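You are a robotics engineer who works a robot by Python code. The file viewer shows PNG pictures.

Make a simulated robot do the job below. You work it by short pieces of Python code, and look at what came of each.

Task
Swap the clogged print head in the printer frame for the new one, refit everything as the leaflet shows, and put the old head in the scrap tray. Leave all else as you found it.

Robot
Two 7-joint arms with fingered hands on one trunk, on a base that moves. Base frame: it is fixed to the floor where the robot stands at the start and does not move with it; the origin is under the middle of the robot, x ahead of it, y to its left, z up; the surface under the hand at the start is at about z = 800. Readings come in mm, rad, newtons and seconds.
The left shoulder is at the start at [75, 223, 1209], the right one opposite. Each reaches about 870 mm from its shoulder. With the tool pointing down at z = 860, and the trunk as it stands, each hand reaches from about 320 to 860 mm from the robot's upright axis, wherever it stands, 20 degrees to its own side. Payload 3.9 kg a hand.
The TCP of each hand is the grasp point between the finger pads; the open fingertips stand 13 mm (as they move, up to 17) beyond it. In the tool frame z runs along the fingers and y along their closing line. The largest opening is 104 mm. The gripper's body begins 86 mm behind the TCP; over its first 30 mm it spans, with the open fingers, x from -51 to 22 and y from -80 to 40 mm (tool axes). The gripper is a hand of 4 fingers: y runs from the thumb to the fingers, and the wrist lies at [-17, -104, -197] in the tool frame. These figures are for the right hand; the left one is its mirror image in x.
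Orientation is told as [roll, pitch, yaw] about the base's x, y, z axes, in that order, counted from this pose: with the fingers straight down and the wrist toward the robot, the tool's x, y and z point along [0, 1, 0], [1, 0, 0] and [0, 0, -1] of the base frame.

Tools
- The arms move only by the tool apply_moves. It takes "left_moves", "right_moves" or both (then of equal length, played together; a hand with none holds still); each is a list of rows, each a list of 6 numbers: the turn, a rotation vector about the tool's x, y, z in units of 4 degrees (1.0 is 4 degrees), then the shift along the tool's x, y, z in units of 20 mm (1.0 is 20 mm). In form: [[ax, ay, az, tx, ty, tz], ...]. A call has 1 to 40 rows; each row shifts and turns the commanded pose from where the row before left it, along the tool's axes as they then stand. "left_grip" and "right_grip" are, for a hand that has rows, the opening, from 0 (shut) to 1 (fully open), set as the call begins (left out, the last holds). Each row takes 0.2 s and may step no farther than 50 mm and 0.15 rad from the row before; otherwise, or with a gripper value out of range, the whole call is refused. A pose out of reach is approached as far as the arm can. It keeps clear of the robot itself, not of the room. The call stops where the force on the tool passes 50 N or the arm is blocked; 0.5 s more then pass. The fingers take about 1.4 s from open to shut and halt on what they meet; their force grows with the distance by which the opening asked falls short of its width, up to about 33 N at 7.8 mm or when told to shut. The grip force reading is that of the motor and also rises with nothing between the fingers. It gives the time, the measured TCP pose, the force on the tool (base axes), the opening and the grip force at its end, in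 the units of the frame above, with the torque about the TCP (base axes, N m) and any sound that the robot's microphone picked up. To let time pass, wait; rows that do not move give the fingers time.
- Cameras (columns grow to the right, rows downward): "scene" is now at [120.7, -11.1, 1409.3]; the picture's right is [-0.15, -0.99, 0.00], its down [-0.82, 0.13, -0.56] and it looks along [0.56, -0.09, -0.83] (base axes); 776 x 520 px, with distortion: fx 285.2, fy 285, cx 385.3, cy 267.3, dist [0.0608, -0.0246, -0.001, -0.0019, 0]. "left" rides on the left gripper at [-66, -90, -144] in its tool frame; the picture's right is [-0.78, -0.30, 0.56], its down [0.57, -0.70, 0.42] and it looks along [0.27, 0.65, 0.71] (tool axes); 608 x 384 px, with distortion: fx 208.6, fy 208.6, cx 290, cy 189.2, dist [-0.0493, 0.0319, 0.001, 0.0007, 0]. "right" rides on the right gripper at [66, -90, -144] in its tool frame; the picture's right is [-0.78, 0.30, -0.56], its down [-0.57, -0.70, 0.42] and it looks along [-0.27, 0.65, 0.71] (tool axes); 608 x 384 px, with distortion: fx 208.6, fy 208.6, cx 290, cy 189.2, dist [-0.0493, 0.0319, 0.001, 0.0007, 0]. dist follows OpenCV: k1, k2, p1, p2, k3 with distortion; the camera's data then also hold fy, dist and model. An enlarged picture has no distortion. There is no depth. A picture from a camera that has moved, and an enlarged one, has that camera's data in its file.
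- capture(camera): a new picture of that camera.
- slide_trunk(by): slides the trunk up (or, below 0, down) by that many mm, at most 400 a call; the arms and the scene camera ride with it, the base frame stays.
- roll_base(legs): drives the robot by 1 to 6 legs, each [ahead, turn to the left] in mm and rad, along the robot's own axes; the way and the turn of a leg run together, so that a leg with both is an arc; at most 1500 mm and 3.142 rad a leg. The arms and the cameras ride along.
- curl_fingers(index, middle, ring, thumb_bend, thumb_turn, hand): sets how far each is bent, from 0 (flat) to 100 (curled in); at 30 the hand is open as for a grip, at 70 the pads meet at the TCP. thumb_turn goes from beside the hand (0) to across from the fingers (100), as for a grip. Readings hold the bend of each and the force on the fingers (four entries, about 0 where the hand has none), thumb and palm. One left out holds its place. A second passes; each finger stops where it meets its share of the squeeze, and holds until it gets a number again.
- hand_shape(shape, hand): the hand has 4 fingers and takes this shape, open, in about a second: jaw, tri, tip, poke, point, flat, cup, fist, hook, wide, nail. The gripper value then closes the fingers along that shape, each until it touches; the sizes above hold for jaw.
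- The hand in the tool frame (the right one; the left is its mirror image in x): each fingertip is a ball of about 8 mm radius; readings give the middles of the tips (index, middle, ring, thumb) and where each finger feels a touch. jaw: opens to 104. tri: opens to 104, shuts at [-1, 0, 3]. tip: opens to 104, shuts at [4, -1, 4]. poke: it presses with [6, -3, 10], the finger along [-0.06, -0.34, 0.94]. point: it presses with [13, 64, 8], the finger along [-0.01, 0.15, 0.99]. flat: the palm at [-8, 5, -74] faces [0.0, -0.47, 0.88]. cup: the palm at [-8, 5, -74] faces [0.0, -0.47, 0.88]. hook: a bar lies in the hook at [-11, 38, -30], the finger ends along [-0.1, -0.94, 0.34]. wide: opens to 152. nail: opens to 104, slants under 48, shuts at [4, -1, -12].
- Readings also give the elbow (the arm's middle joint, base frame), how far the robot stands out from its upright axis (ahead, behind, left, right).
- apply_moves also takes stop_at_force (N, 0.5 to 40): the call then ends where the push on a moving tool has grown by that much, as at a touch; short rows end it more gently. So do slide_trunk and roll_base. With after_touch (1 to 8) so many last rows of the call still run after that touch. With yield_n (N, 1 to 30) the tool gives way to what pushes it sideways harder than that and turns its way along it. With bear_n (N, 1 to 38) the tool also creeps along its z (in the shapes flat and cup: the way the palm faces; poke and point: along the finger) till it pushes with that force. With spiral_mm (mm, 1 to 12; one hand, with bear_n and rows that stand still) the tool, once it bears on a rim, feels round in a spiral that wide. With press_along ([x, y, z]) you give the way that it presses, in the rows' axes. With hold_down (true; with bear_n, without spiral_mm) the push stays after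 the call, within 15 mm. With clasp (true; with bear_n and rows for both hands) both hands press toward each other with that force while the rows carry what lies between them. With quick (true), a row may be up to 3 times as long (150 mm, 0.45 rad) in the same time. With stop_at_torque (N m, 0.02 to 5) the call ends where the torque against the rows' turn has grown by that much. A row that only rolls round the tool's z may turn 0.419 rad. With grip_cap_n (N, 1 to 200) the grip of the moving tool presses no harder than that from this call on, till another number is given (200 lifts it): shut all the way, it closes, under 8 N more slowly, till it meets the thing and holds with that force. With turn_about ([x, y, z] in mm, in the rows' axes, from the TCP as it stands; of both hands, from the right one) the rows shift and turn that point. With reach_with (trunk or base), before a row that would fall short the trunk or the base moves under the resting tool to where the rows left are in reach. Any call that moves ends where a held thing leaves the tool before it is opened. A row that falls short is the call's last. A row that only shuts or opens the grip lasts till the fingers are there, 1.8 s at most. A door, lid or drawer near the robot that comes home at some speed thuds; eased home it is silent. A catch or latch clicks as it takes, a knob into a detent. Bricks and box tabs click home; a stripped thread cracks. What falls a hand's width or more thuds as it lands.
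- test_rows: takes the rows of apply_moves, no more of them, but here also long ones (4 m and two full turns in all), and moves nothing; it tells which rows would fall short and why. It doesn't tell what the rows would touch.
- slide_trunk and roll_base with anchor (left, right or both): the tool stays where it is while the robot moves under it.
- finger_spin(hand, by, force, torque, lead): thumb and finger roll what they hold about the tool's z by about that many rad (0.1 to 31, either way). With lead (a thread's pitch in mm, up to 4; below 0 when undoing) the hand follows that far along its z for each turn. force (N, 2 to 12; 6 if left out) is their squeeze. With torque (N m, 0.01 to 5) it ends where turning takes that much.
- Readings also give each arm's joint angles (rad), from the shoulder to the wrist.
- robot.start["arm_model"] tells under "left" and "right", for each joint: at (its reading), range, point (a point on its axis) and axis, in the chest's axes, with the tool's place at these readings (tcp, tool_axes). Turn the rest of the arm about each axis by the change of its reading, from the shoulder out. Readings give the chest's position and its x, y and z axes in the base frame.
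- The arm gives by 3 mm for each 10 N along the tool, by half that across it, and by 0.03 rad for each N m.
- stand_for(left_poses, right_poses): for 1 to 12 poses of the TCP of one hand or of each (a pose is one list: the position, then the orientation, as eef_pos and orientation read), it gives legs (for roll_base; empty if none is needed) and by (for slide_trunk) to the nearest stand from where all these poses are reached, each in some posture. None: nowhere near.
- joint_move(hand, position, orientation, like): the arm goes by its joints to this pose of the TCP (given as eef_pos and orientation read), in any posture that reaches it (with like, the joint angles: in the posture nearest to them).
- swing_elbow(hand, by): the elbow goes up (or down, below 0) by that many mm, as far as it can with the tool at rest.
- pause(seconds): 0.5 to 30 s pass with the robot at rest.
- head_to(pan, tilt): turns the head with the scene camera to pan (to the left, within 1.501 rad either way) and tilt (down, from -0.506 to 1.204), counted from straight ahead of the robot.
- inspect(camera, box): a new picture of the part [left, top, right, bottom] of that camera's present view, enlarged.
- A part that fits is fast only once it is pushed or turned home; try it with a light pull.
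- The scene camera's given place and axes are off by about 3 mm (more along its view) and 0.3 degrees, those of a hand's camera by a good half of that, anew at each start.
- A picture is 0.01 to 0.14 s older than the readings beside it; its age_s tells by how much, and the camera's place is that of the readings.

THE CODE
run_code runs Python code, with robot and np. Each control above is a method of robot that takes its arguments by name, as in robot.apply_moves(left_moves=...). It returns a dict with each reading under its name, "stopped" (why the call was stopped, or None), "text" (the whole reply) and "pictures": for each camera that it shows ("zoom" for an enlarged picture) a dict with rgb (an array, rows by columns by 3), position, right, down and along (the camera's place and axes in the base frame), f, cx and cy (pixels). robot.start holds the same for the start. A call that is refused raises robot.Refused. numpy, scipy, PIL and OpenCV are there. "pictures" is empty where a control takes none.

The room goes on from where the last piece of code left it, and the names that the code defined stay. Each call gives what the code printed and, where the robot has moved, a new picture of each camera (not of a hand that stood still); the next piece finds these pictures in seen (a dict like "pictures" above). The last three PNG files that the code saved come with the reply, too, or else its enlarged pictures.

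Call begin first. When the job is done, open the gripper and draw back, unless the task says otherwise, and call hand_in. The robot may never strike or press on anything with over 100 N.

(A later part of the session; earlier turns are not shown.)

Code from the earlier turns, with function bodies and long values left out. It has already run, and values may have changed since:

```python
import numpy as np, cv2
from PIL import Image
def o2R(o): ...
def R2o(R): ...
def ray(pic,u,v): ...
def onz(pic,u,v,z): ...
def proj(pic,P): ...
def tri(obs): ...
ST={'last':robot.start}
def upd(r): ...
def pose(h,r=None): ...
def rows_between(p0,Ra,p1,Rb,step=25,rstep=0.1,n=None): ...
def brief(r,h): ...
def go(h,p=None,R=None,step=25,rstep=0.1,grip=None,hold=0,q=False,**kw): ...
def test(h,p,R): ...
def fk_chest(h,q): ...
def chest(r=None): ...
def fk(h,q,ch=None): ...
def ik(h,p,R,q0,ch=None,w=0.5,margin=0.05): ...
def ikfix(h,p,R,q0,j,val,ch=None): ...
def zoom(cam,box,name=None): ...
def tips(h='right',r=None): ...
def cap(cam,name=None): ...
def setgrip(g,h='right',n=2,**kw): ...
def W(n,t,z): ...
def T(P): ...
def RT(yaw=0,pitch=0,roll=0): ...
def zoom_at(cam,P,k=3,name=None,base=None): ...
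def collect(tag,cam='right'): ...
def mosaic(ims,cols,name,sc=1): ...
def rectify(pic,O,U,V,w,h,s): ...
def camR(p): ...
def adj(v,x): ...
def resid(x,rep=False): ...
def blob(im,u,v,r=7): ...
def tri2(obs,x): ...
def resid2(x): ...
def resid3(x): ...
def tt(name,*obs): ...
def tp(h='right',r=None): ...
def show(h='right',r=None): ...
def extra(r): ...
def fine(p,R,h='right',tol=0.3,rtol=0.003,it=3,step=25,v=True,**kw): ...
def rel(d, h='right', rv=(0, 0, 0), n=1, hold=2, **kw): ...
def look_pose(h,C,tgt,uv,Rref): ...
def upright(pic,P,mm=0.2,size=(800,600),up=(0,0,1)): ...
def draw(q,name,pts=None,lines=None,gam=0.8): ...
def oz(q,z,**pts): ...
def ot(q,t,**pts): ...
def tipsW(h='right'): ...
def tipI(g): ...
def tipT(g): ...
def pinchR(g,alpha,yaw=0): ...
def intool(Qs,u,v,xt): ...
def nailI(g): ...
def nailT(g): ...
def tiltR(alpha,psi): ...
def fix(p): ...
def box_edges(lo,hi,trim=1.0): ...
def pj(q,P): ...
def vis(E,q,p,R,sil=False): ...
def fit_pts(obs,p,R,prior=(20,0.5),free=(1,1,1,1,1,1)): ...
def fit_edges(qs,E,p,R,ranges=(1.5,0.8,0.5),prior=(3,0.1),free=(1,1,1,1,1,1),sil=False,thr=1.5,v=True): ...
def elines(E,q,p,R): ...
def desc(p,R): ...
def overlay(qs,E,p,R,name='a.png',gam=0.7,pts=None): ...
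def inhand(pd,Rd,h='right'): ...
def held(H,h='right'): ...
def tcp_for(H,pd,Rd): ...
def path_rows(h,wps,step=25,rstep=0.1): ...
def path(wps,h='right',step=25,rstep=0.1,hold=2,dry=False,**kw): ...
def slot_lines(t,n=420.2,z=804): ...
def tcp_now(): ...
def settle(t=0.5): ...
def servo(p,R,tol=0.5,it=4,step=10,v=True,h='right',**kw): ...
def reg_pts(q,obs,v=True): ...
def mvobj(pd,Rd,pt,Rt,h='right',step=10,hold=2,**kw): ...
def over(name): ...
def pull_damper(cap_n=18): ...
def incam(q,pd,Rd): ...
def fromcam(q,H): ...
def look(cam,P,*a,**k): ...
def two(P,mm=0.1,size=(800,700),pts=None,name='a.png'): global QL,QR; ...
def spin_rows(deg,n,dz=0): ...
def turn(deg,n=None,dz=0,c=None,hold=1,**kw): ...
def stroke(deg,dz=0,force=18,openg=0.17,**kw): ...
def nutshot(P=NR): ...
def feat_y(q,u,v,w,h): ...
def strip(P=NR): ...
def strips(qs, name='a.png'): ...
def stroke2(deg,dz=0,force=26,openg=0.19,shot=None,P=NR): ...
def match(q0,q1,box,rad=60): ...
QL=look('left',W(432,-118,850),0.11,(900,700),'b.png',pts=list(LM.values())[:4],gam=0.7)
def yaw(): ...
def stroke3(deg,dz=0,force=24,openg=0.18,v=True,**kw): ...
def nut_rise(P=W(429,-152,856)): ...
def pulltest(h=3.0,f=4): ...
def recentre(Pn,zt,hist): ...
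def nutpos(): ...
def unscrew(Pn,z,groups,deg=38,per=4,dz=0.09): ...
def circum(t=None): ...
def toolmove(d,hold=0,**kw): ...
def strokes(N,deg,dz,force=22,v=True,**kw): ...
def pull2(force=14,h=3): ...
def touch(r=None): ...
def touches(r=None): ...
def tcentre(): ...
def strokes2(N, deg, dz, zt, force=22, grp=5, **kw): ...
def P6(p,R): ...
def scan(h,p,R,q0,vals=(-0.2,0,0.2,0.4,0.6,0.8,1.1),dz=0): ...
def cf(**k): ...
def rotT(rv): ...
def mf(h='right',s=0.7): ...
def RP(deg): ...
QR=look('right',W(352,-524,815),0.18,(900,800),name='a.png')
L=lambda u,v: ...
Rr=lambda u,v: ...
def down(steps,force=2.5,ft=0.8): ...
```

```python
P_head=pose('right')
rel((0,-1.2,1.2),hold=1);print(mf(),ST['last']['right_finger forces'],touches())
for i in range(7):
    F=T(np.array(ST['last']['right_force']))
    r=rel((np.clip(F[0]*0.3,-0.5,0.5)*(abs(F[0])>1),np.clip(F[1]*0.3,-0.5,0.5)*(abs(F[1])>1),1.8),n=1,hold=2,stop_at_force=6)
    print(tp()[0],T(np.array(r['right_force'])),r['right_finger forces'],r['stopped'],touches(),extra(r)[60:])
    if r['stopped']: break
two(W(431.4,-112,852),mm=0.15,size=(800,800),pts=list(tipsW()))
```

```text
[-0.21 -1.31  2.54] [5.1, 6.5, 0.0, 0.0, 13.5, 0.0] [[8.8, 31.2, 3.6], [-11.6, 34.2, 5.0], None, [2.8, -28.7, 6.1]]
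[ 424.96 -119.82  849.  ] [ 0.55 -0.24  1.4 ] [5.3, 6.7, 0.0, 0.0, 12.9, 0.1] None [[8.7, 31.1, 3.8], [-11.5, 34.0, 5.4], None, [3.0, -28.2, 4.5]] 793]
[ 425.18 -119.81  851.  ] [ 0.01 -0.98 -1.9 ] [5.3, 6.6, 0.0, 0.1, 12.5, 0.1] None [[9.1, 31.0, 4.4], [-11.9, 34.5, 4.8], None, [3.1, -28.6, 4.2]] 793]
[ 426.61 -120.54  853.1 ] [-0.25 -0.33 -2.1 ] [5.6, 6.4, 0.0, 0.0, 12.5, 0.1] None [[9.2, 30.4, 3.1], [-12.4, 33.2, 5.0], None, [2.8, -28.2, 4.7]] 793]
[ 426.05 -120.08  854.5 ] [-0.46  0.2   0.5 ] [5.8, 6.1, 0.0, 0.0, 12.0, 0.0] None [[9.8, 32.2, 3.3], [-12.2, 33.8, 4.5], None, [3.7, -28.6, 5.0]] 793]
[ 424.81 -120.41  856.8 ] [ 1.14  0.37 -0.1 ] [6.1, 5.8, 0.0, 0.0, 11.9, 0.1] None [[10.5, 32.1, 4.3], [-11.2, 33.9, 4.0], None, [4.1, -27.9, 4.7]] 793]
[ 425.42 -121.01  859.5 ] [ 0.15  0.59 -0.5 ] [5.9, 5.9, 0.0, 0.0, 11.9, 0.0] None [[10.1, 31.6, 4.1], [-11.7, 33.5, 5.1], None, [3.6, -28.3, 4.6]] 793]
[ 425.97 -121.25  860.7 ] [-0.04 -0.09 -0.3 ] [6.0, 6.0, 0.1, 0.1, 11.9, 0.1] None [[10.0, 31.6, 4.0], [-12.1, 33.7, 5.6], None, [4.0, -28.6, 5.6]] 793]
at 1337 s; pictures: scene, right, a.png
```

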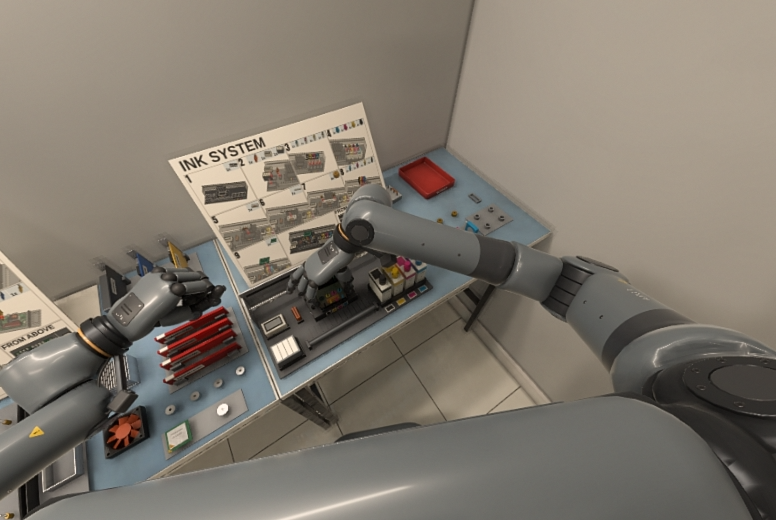

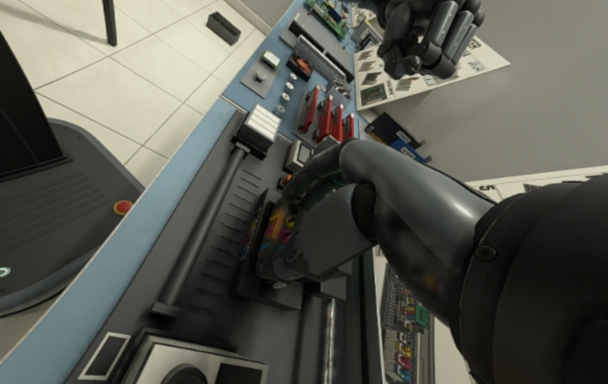

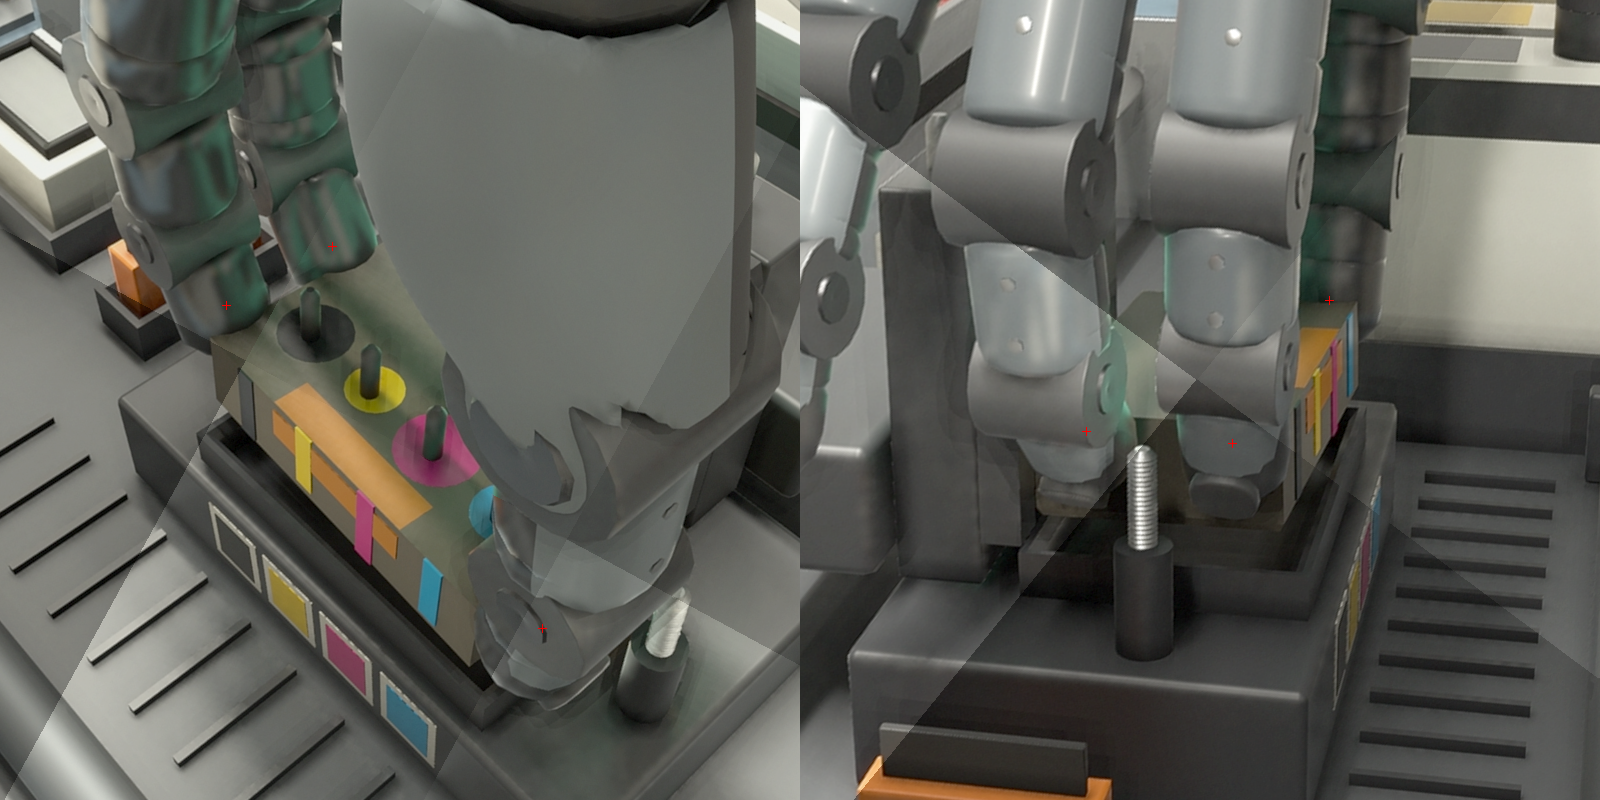

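```python
r=rel((-1,0,22),n=4,hold=0,stop_at_force=3);show()
r=rel((-5,0,80),n=5,hold=1,stop_at_force=4);show()
two(W(431.4,-118,840),mm=0.15,size=(800,800),name='b.png');QRe,QLe=QR,QL
p,R=pose('right');Dh=RT(np.radians(82)).T@R
def RH(deg): return RT(np.radians(deg))@Dh
r=path([(W(450,-250,965),RH(45)),(W(480,-420,965),RH(0))],step=16,rstep=0.08,hold=1);print(touches(),r['right_joint angles'],r['right_elbow'])
for yw in (0,-20,-35):
    test('right',W(650,-570,830),RH(yw))
QS=look('scene',W(672,-520,810),0.35,(1000,700),name='a.png')
```

```text
right ntz [ 422.48 -119.51  882.6 ] ori [0.005, -0.017, 1.429] F [-0.53 -0.21  0.  ] Tq [ 0.01  0.02 -0.01] gap 56.2 gf 11.7 ff [6.0, 6.0, 0.1, 0.0, 11.9, 0.0] stop None | right joints allow a turn about the tool's z of: [2.269, -2.793]
right ntz [ 418.74 -120.83  961.8 ] ori [0.003, -0.017, 1.429] F [-1.28 -0.43  0.4 ] Tq [ 0.    0.   -0.02] gap 56.2 gf 11.9 ff [6.0, 5.9, 0.0, 0.0, 11.9, 0.1] stop None | right joints allow a turn about the tool's z of: [1.92, -2.793]
right ntz [ 480.94 -421.76  965.6 ] ori [0.009, -0.018, 0.004] F [-1.25 -0.87 -0.7 ] Tq [-0.03  0.03  0.  ] gap 56.2 gf 12.2 ff [6.0, 5.8, 0.0, 0.0, 11.9, 0.0] stop None | right joints allow a turn about the tool's z of: [1.396, -3.316]
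[[9.9, 32.4, 3.7], [-11.9, 34.1, 4.4], None, [4.8, -27.7, 5.2]] [0.538, 0.93, -0.504, 1.967, 0.873, -1.216, 0.405] [226.9, -430.8, 1068.4]
[ 823.34 -263.66  830.  ] right hand would fall short: row 10, 11 (row 10: the arm is stretched; short by 11.0 mm and 0.0 rad; no clear posture reaches the last pose from here; it does with the base 100.0 mm ahead and 0.0 to the left; with reach_with the robot looks for a place from which the rows are in reach)
right fingertips at the last pose, as now bent (base frame): [[852.0, -240.0, 826.0], [862.0, -259.0, 825.0], [910.0, -267.0, 839.0], [789.0, -274.0, 824.0]]
[ 823.34 -263.66  830.  ] right hand would fall short: row 11 (row 11: the arm is stretched; short by 18.0 mm and 0.017 rad; the last pose is in reach with the trunk moved by -50.0 mm; with reach_with the robot looks for a place from which the rows are in reach)
right fingertips at the last pose, as now bent (base frame): [[858.0, -252.0, 826.0], [861.0, -273.0, 825.0], [903.0, -296.0, 839.0], [788.0, -263.0, 824.0]]
[ 823.34 -263.66  830.  ] right hand would fall short: row 11 (row 11: the arm is stretched; short by 12.0 mm and 0.035 rad; the last pose is in reach with the trunk moved by -50.0 mm; with reach_with the robot looks for a place from which the rows are in reach)
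right fingertips at the last pose, as now bent (base frame): [[860.0, -262.0, 826.0], [858.0, -283.0, 825.0], [892.0, -317.0, 840.0], [789.0, -254.0, 824.0]]
at 1346 s; pictures: scene, right, b.png, a.png
```

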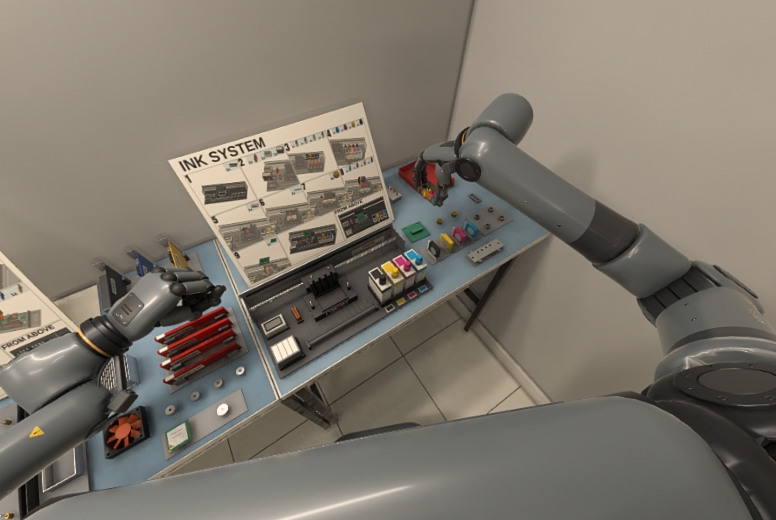

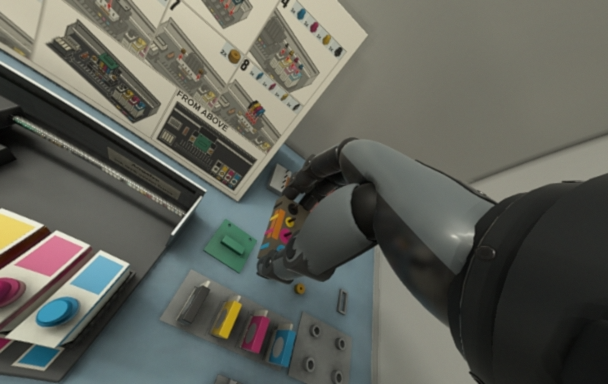

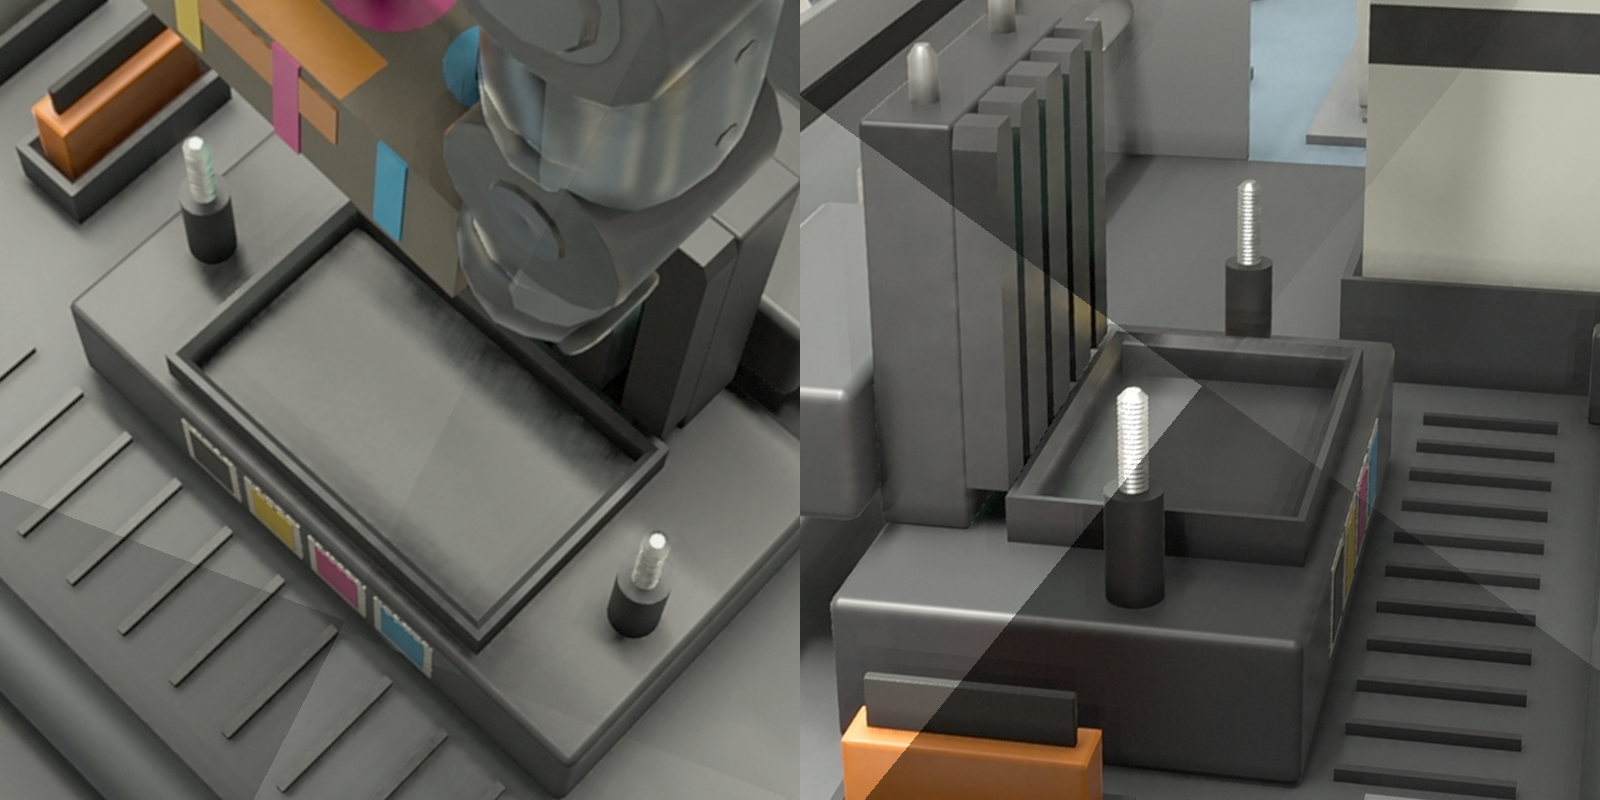

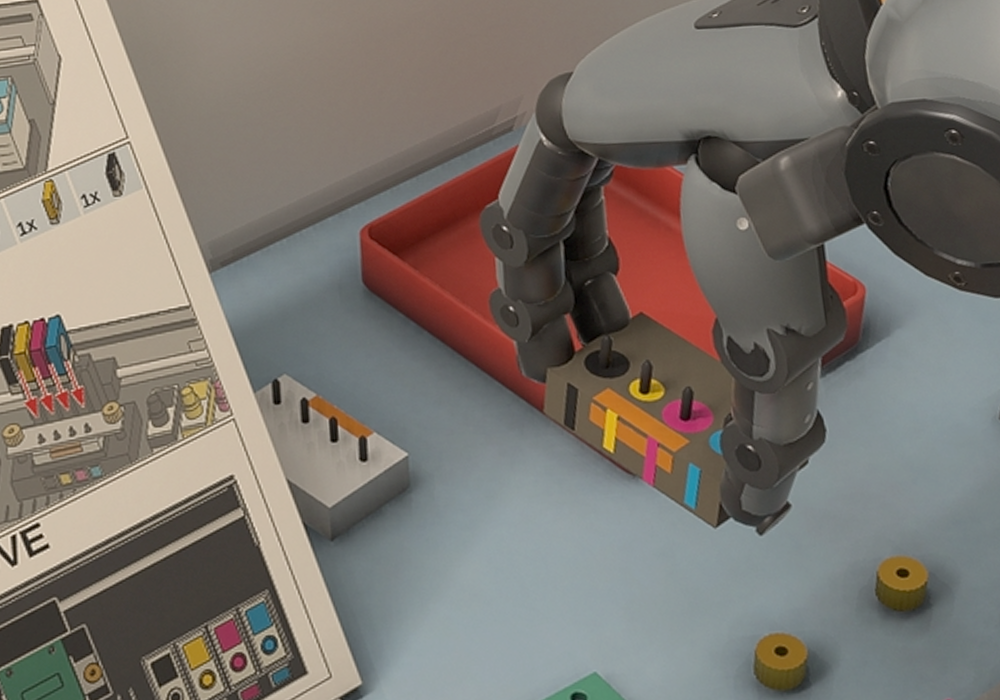

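```python
r=upd(robot.slide_trunk(by=-110,anchor='both',stop_at_force=8));show();show('left')
print(r['chest position'],r['right_elbow'],r['left_elbow'],r['right_joint angles'],touches())
for n_,t_ in((640,-560),(650,-570),(660,-577)):
  for yw in (0,-20):
    test('right',W(n_,t_,825),RH(yw))
```

```text
right ntz [ 480.86 -419.44  965.1 ] ori [0.009, -0.017, -0.006] F [ 0.01 -0.22  0.1 ] Tq [ 0.   -0.02 -0.02] gap 56.2 gf 11.9 ff [6.0, 5.7, 0.1, 0.0, 11.8, 0.0] stop None | 
left ntz [490.42  55.62 957.2 ] ori [0.161, -0.865, -1.366] F [-0.47 -0.34 -0.6 ] Tq [-0.01 -0.02  0.03] gap 0.2 gf 0.1 ff [0.1, 0.0, 0.1, 0.0, 0.0, 0.0] stop None | 
[0.4, 1.5, 1095.8] [256.7, -434.5, 1003.1] [-35.1, 497.9, 1103.4] [0.719, 0.981, -0.407, 1.997, 1.045, -1.419, 0.442] [[9.9, 31.7, 4.0], [-12.4, 34.8, 5.2], None, [4.7, -27.5, 5.0]]
[ 810.18 -258.48  825.  ] every row is in reach
right fingertips at the last pose, as now bent (base frame): [[841.0, -235.0, 822.0], [851.0, -253.0, 821.0], [899.0, -261.0, 836.0], [778.0, -270.0, 820.0]]
[ 810.18 -258.48  825.  ] every row is in reach
right fingertips at the last pose, as now bent (base frame): [[847.0, -247.0, 822.0], [850.0, -268.0, 821.0], [892.0, -291.0, 836.0], [776.0, -258.0, 820.0]]
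[ 823.34 -263.66  825.  ] right hand would fall short: row 11 (row 11: the arm is stretched; short by 13.0 mm and 0.0 rad; no clear posture reaches the last pose from here; it does with the base 100.0 mm ahead and 0.0 to the left; it does with the tool turned by [-0.192, -0.489, 0.0] rad about the base axes; with reach_with the robot looks for a place from which the rows are in reach)
right fingertips at the last pose, as now bent (base frame): [[854.0, -240.0, 822.0], [864.0, -259.0, 821.0], [912.0, -266.0, 836.0], [791.0, -275.0, 820.0]]
[ 823.34 -263.66  825.  ] every row is in reach
right fingertips at the last pose, as now bent (base frame): [[860.0, -252.0, 822.0], [863.0, -273.0, 821.0], [906.0, -296.0, 836.0], [790.0, -263.0, 820.0]]
[ 835.3 -266.1  825. ] right hand would fall short: row 11, 12 (row 11: the arm is stretched; short by 5.0 mm and 0.0 rad; no clear posture reaches the last pose from here; it does with the base 100.0 mm ahead and 0.0 to the left; it does with the tool turned by [-0.192, -0.489, 0.0] rad about the base axes; with reach_with the robot looks for a place from which the rows are in reach)
right fingertips at the last pose, as now bent (base frame): [[866.0, -242.0, 822.0], [876.0, -260.0, 821.0], [924.0, -268.0, 836.0], [804.0, -277.0, 820.0]]
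[ 835.3 -266.1  825. ] right hand would fall short: row 12 (row 12: the arm is stretched; short by 7.0 mm and 0.017 rad; the last pose is in reach with the trunk moved by -50.0 mm; with reach_with the robot looks for a place from which the rows are in reach)
right fingertips at the last pose, as now bent (base frame): [[872.0, -254.0, 822.0], [875.0, -275.0, 821.0], [918.0, -298.0, 836.0], [802.0, -266.0, 820.0]]
at 1354 s; pictures: scene
```

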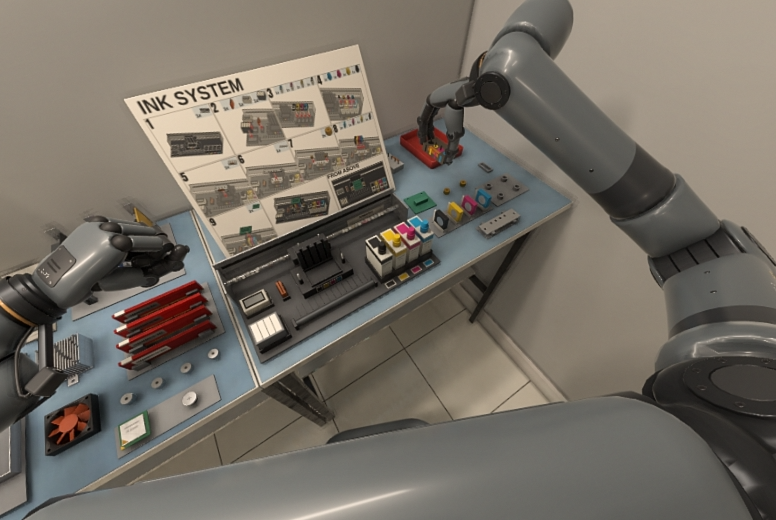

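```python
r=path([(W(520,-570,900),RH(-45))],step=16,rstep=0.08,hold=2);print(touches(),r['right_joint angles'],T(np.array(r['right_elbow'])))
QR=look('right',W(672,-577,810),0.27,(900,700));QS=look('scene',W(672,-577,810),0.27,(700,700))
Image.fromarray(np.hstack([draw(QR,'a.png'),draw(QS,'a.png')])).save('a.png')
QN=look('right',W(672,-436,810),0.14,(900,700),name='b.png')
```

```text
right ntz [ 519.67 -572.49  901.2 ] ori [0.002, -0.016, -0.782] F [-0.14  0.17 -1.4 ] Tq [-0.    0.02  0.01] gap 56.2 gf 11.7 ff [6.0, 5.9, 0.0, 0.1, 11.8, 0.1] stop None | right joints allow a turn about the tool's z of: [1.571, -1.745]
[[10.0, 32.1, 4.4], [-11.9, 33.8, 4.9], None, [3.2, -27.7, 4.4]] [0.792, 0.869, -0.555, 1.55, 0.604, -1.419, 0.923] [  96.57 -484.77  994.3 ]
at 1356 s; pictures: scene, right, a.png, b.png
```

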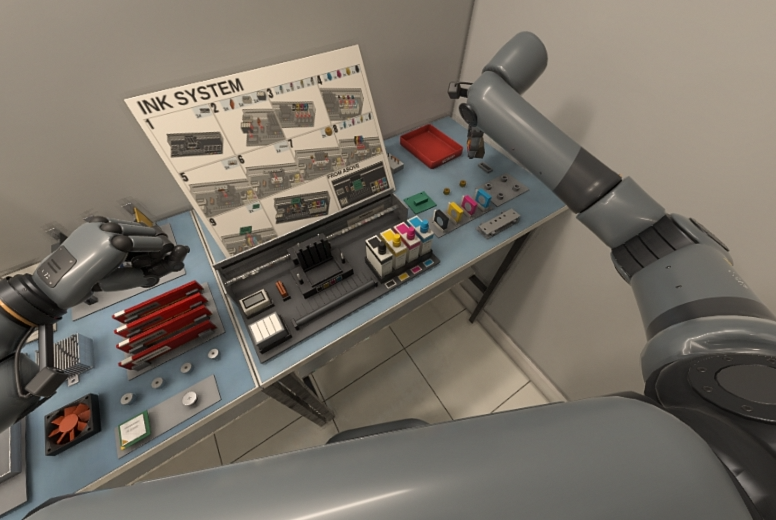

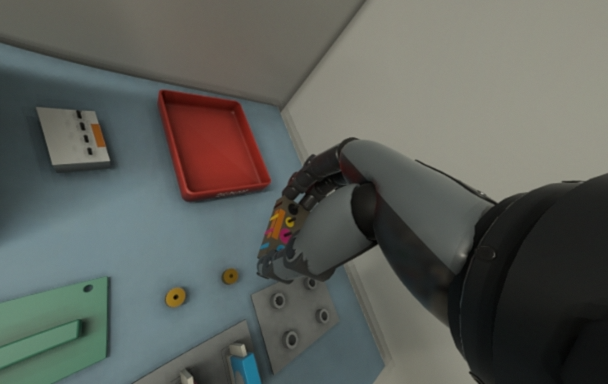

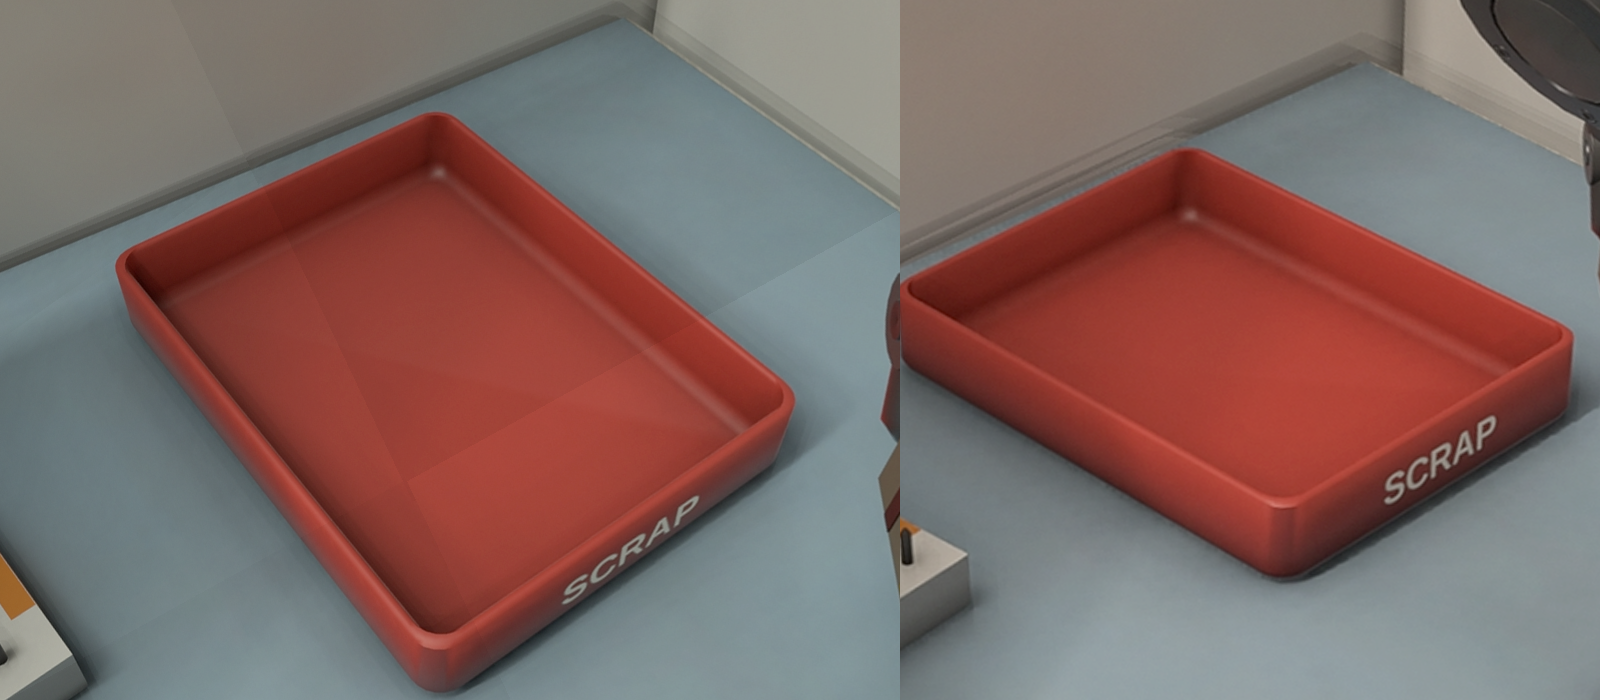

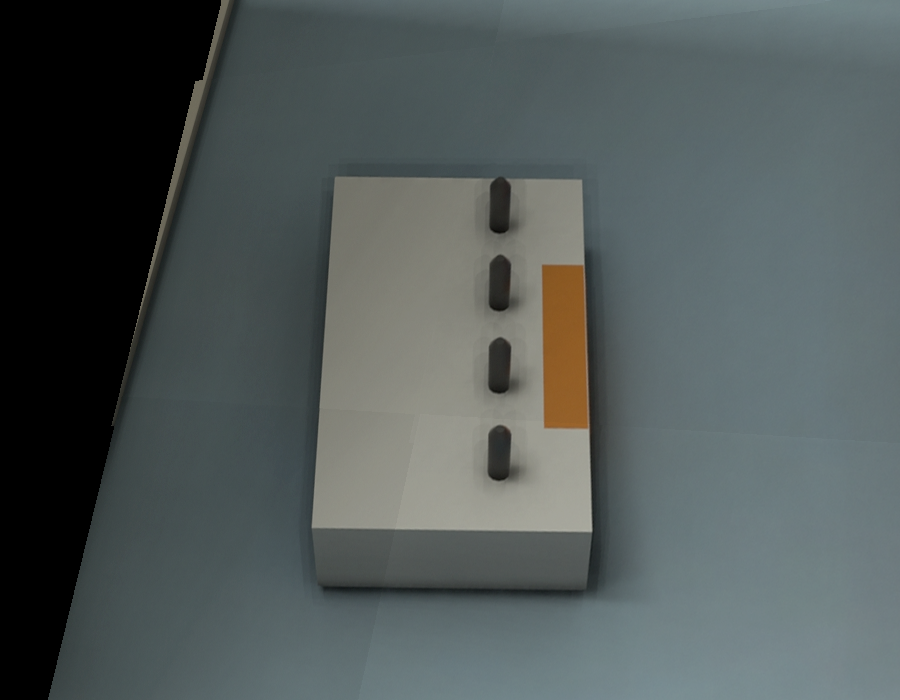

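```python
S=lambda u,v:(QS,u-900,v)
for nm,a,b in(('FL',(437,642),(1283,503)),('FR',(790,397),(1568,333)),('BR',(435,116),(1188,152)),('BL',(120,262),(903,288))):
    tt(nm,(QR,)+a,S(*b))
oz(QR,800,FLb=(440,692))
oz(QR,803,BRfloor=(438,176))
oz(QN,816,BL=(335,177),BR=(582,180),FR=(592,532),FL=(312,528))
oz(QN,800,FRb=(588,590),FLb=(318,587))
print(T(QN['position']))
```

```text
FL [ 597.08 -520.86  824.74] [1.37, 1.37]
FR [ 600.22 -625.43  828.45] [0.96, 0.96]
BR [ 746.16 -621.56  823.35] [0.63, 0.63]
BL [ 740.63 -513.9   823.89] [1.08, 1.08]
FLb [ 596.34 -522.5   800.  ]; 
BRfloor [ 741.28 -619.76  803.  ]; 
BL [ 696.38 -415.76  816.  ]; BR [ 700.7  -451.41  816.  ]; FR [ 641.27 -458.57  816.  ]; FL [ 636.97 -422.96  816.  ]; 
FRb [ 642.05 -458.84  800.  ]; FLb [ 637.57 -422.81  800.  ]; 
[ 500.5  -459.58 1042.32]
at 1356 s; pictures: none, as the robot has not moved
```

```python
r=upd(robot.slide_trunk(by=-50,anchor='both',stop_at_force=8));show();show('left')
cf(ring=0)
print(r['chest position'],r['right_elbow'],r['left_elbow'],r['right_joint angles'],touches())
for n_,t_,yw in((655,-570,-20),(660,-572,-20),(665,-572,-20),(655,-570,-30),(660,-572,-30)):
    print(n_,t_,yw);path([(W(n_-10,t_,865),RH(yw)),(W(n_,t_,850),RH(yw)),(W(n_,t_,819),RH(yw))],dry=True)
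```

```text
right ntz [ 520.08 -571.04  900.9 ] ori [0.002, -0.017, -0.78] F [-0.01  0.22 -0.5 ] Tq [ 0.01  0.02 -0.04] gap 56.2 gf 11.6 ff [5.9, 5.7, 0.1, 0.1, 11.8, 0.0] stop None | 
left ntz [490.15  55.52 957.  ] ori [0.159, -0.865, -1.366] F [0.54 0.75 0.1 ] Tq [-0.01  0.02 -0.01] gap 0.2 gf 0.0 ff [0.1, 0.1, 0.0, 0.1, 0.0, 0.1] stop None | 
[47.0, 45.0, 0.0, 38.0, 98.0] gap 56.2 [[10.0, 36.8, 3.8], [-10.7, 38.9, 4.0], [-38.6, 96.3, -22.6], [3.3, -33.7, 5.6]] ff [6.0, 5.8, 0.0, 0.1, 11.7, 0.0] gf 12.1 |  ['right_touch: [[10.4, 31.4, 4.3], [-12.3, 33.7, 5.1], -, [4.1, -27.9, 5.2]]']
[-0.4, -0.0, 1046.0] [291.9, -406.8, 964.4] [-45.4, 492.9, 1072.7] [0.876, 0.899, -0.538, 1.559, 0.667, -1.499, 0.901] [[10.4, 31.4, 4.3], [-12.3, 33.7, 5.1], None, [4.1, -27.9, 5.2]]
655 -570 -20
every row is in reach
right fingertips at the last pose, as now bent (base frame): [[865.0, -250.0, 816.0], [868.0, -271.0, 815.0], [927.0, -296.0, 844.0], [794.0, -261.0, 814.0]]
660 -572 -20
every row is in reach
right fingertips at the last pose, as now bent (base frame): [[870.0, -250.0, 816.0], [873.0, -271.0, 815.0], [932.0, -295.0, 844.0], [799.0, -261.0, 814.0]]
665 -572 -20
every row is in reach
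right fingertips at the last pose, as now bent (base frame): [[875.0, -248.0, 816.0], [878.0, -269.0, 815.0], [937.0, -293.0, 844.0], [804.0, -259.0, 814.0]]
655 -570 -30
every row is in reach
right fingertips at the last pose, as now bent (base frame): [[866.0, -256.0, 816.0], [866.0, -278.0, 815.0], [919.0, -312.0, 844.0], [795.0, -255.0, 814.0]]
660 -572 -30
every row is in reach
right fingertips at the last pose, as now bent (base frame): [[871.0, -256.0, 816.0], [871.0, -277.0, 815.0], [925.0, -312.0, 844.0], [800.0, -255.0, 814.0]]
at 1361 s; pictures: scene
```

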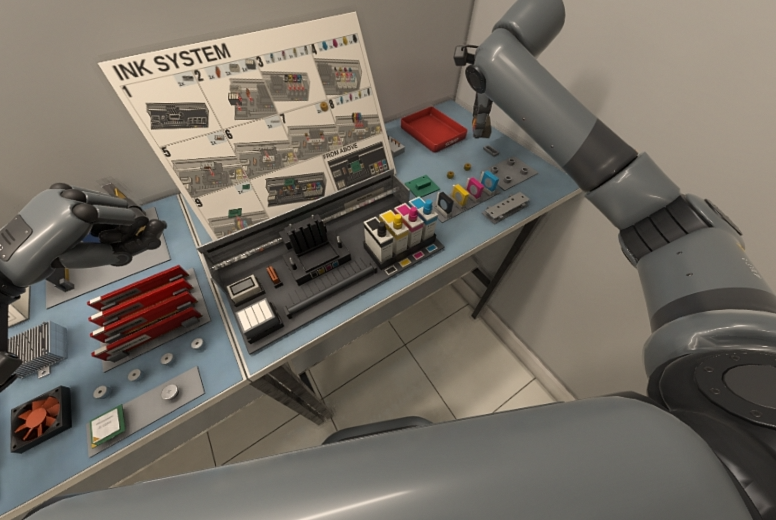

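```python
r=path([(W(600,-570,885),RH(-28)),(W(660,-568,860),RH(-22))],step=14,rstep=0.08,hold=2);print(touches(),r['right_joint angles'],T(np.array(r['right_elbow'])))
print([T(x) for x in tipsW()])
QR=look('right',W(665,-570,825),0.27,(900,700));QS=look('scene',W(665,-570,825),0.27,(700,700))
Image.fromarray(np.hstack([draw(QR,'a.png'),draw(QS,'a.png')])).save('a.png')
```

```text
right ntz [ 660.14 -567.14  860.3 ] ori [-0.002, -0.02, -0.389] F [0.11 0.5  0.5 ] Tq [ 0.01 -0.    0.01] gap 56.1 gf 11.8 ff [6.1, 6.1, 0.0, 0.1, 12.2, 0.0] stop None | right joints allow a turn about the tool's z of: [0.524, -0.175]
[[10.9, 31.8, 3.9], [-12.3, 34.4, 5.0], None, [4.4, -28.0, 5.3]] [1.309, 0.499, -0.709, 0.583, 0.888, -1.031, 0.244] [ 230.81 -397.44 1021.6 ]
[array([ 698.05, -571.88,  857.22]), array([ 692.14, -591.83,  857.1 ]), array([ 734.9 , -639.45,  886.31]), array([ 631.14, -551.7 ,  854.84])]
at 1364 s; pictures: scene, right, a.png
```

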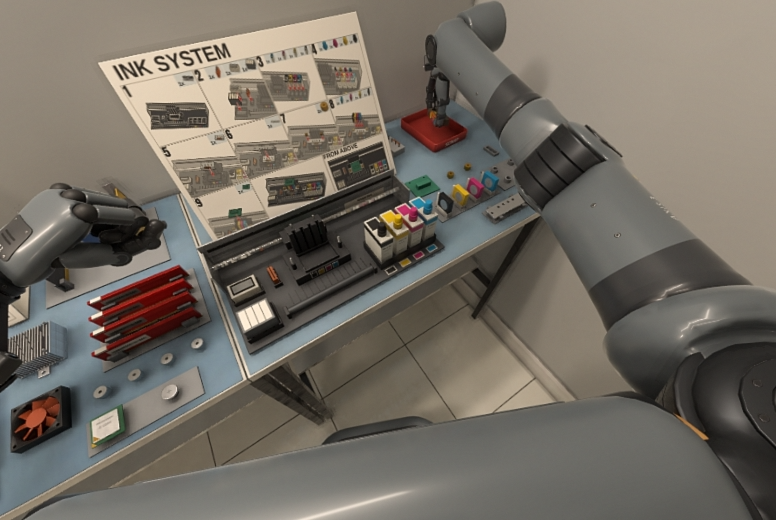

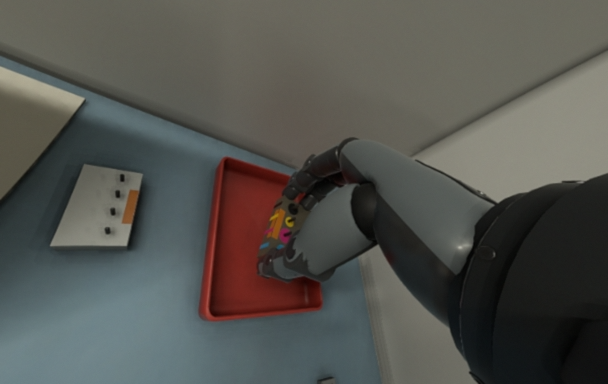

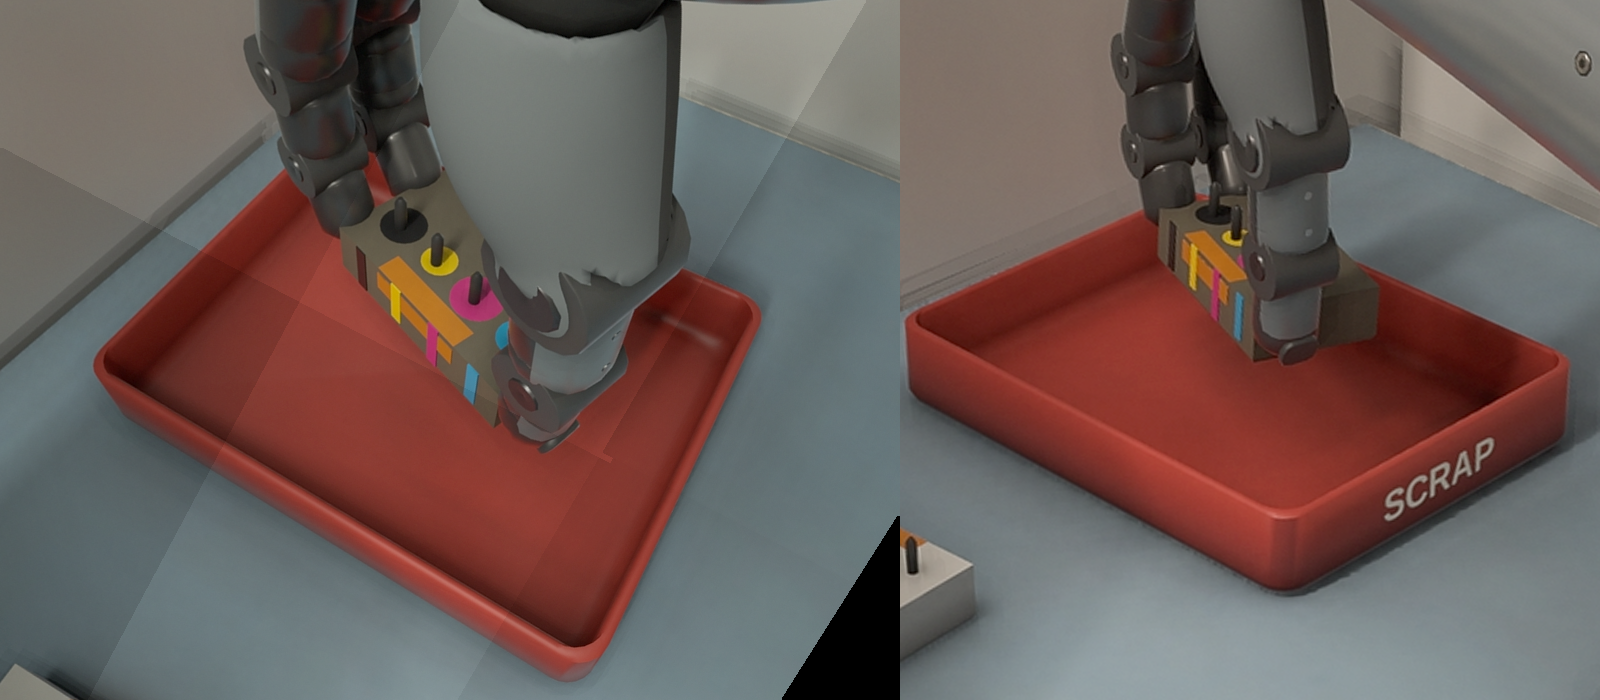

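```python
r=rel((-2,0,-32),n=4,hold=1,stop_at_force=2.5);show()
if not r['stopped']:
    r=rel((0,0,-12),n=12,hold=1,stop_at_force=2);show()
print(mf(),touches())
QS=look('scene',W(665,-570,815),0.27,(700,700),name='a.png')
```

```text
right ntz [ 659.   -567.52  827.4 ] ori [-0.002, -0.02, -0.389] F [ 0.78  0.53 -0.8 ] Tq [ 0.01  0.04 -0.01] gap 56.1 gf 12.3 ff [6.1, 6.0, 0.0, 0.1, 12.2, 0.0] stop None | right joints allow a turn about the tool's z of: [0.524, -0.175]
right ntz [ 658.34 -567.78  823.7 ] ori [-0.002, -0.019, -0.389] F [ 0.05 -0.13  1.2 ] Tq [ 0.01  0.05 -0.01] gap 56.1 gf 12.1 ff [6.0, 6.3, 0.1, 0.0, 12.3, 0.0] stop stopped in row 7 (right hand): the force on the tool changed by as much as was asked; the commanded pose now lies on the row's line, as far along as the tool got | right joints allow a turn about the tool's z of: [0.524, -0.175] / stopped in row 7 (right hand): the force on the tool changed by as much as was asked; the commanded pose now lies on the row's line, as far along as the tool got
[-0.06 -0.05  1.02] [[9.9, 32.7, 4.0], [-12.4, 34.4, 5.3], None, [3.7, -27.5, 5.1]]
at 1368 s; pictures: scene, right, a.png
```

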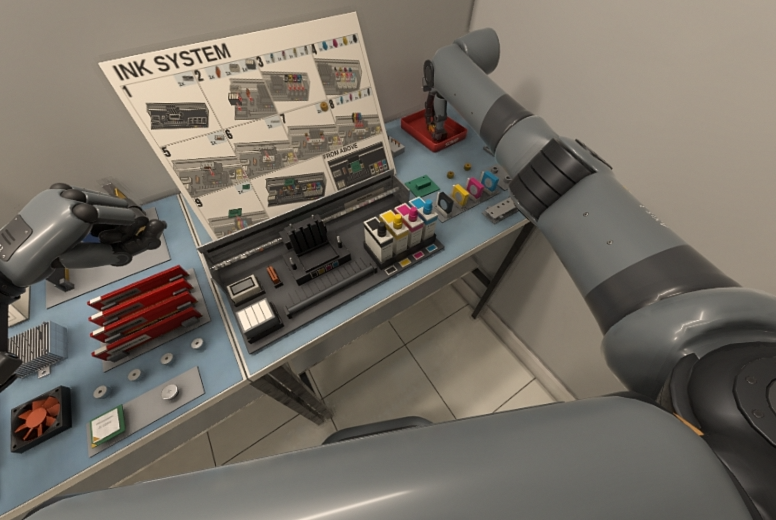

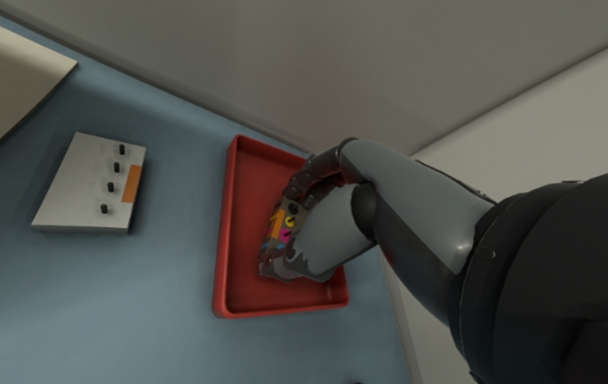

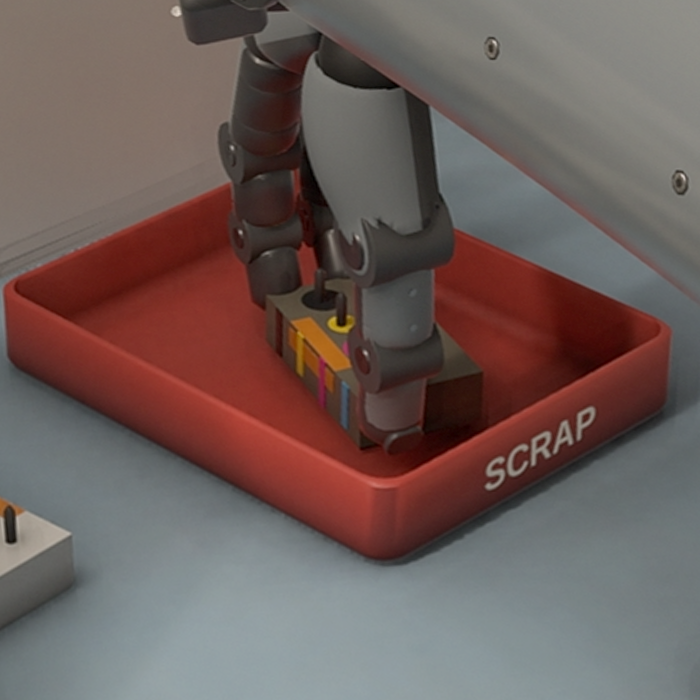

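```python
cf(index=41,middle=40,thumb_bend=42)
print(mf(),touches(),ST['last']['right_fingertips'])
r=rel((-3,0,45),n=5,hold=1,stop_at_force=2.5);show()
QS=look('scene',W(665,-570,815),0.27,(700,700));QN2=look('right',W(669,-437,810),0.14,(900,700))
Image.fromarray(np.hstack([draw(QN2,'a.png'),draw(QS,'a.png')])).save('a.png')
```

```text
[41.0, 40.0, 0.0, 37.0, 99.0] gap 77.3 [[11.4, 44.4, 3.7], [-11.8, 47.2, 4.9], [-38.6, 97.1, -24.0], [-0.1, -45.8, 2.3]] ff [0.0, 0.0, 0.0, 0.0, 0.1, 0.0] gf 0.1 |  []
[-0.29 -0.32 -0.29] [None, None, None, None] [[11.4, 44.4, 3.7], [-11.8, 47.2, 4.9], [-38.6, 97.1, -24.0], [-0.7, -44.0, 3.4]]
right ntz [ 654.91 -568.14  868.4 ] ori [-0.002, -0.02, -0.389] F [ 0.65 -0.5   0.8 ] Tq [ 0.01  0.02 -0.01] gap 75.3 gf 0.2 ff [0.1, 0.0, 0.0, 0.0, 0.1, 0.0] stop None | right joints allow a turn about the tool's z of: [0.698, -0.175]
at 1372 s; pictures: scene, right, a.png
```

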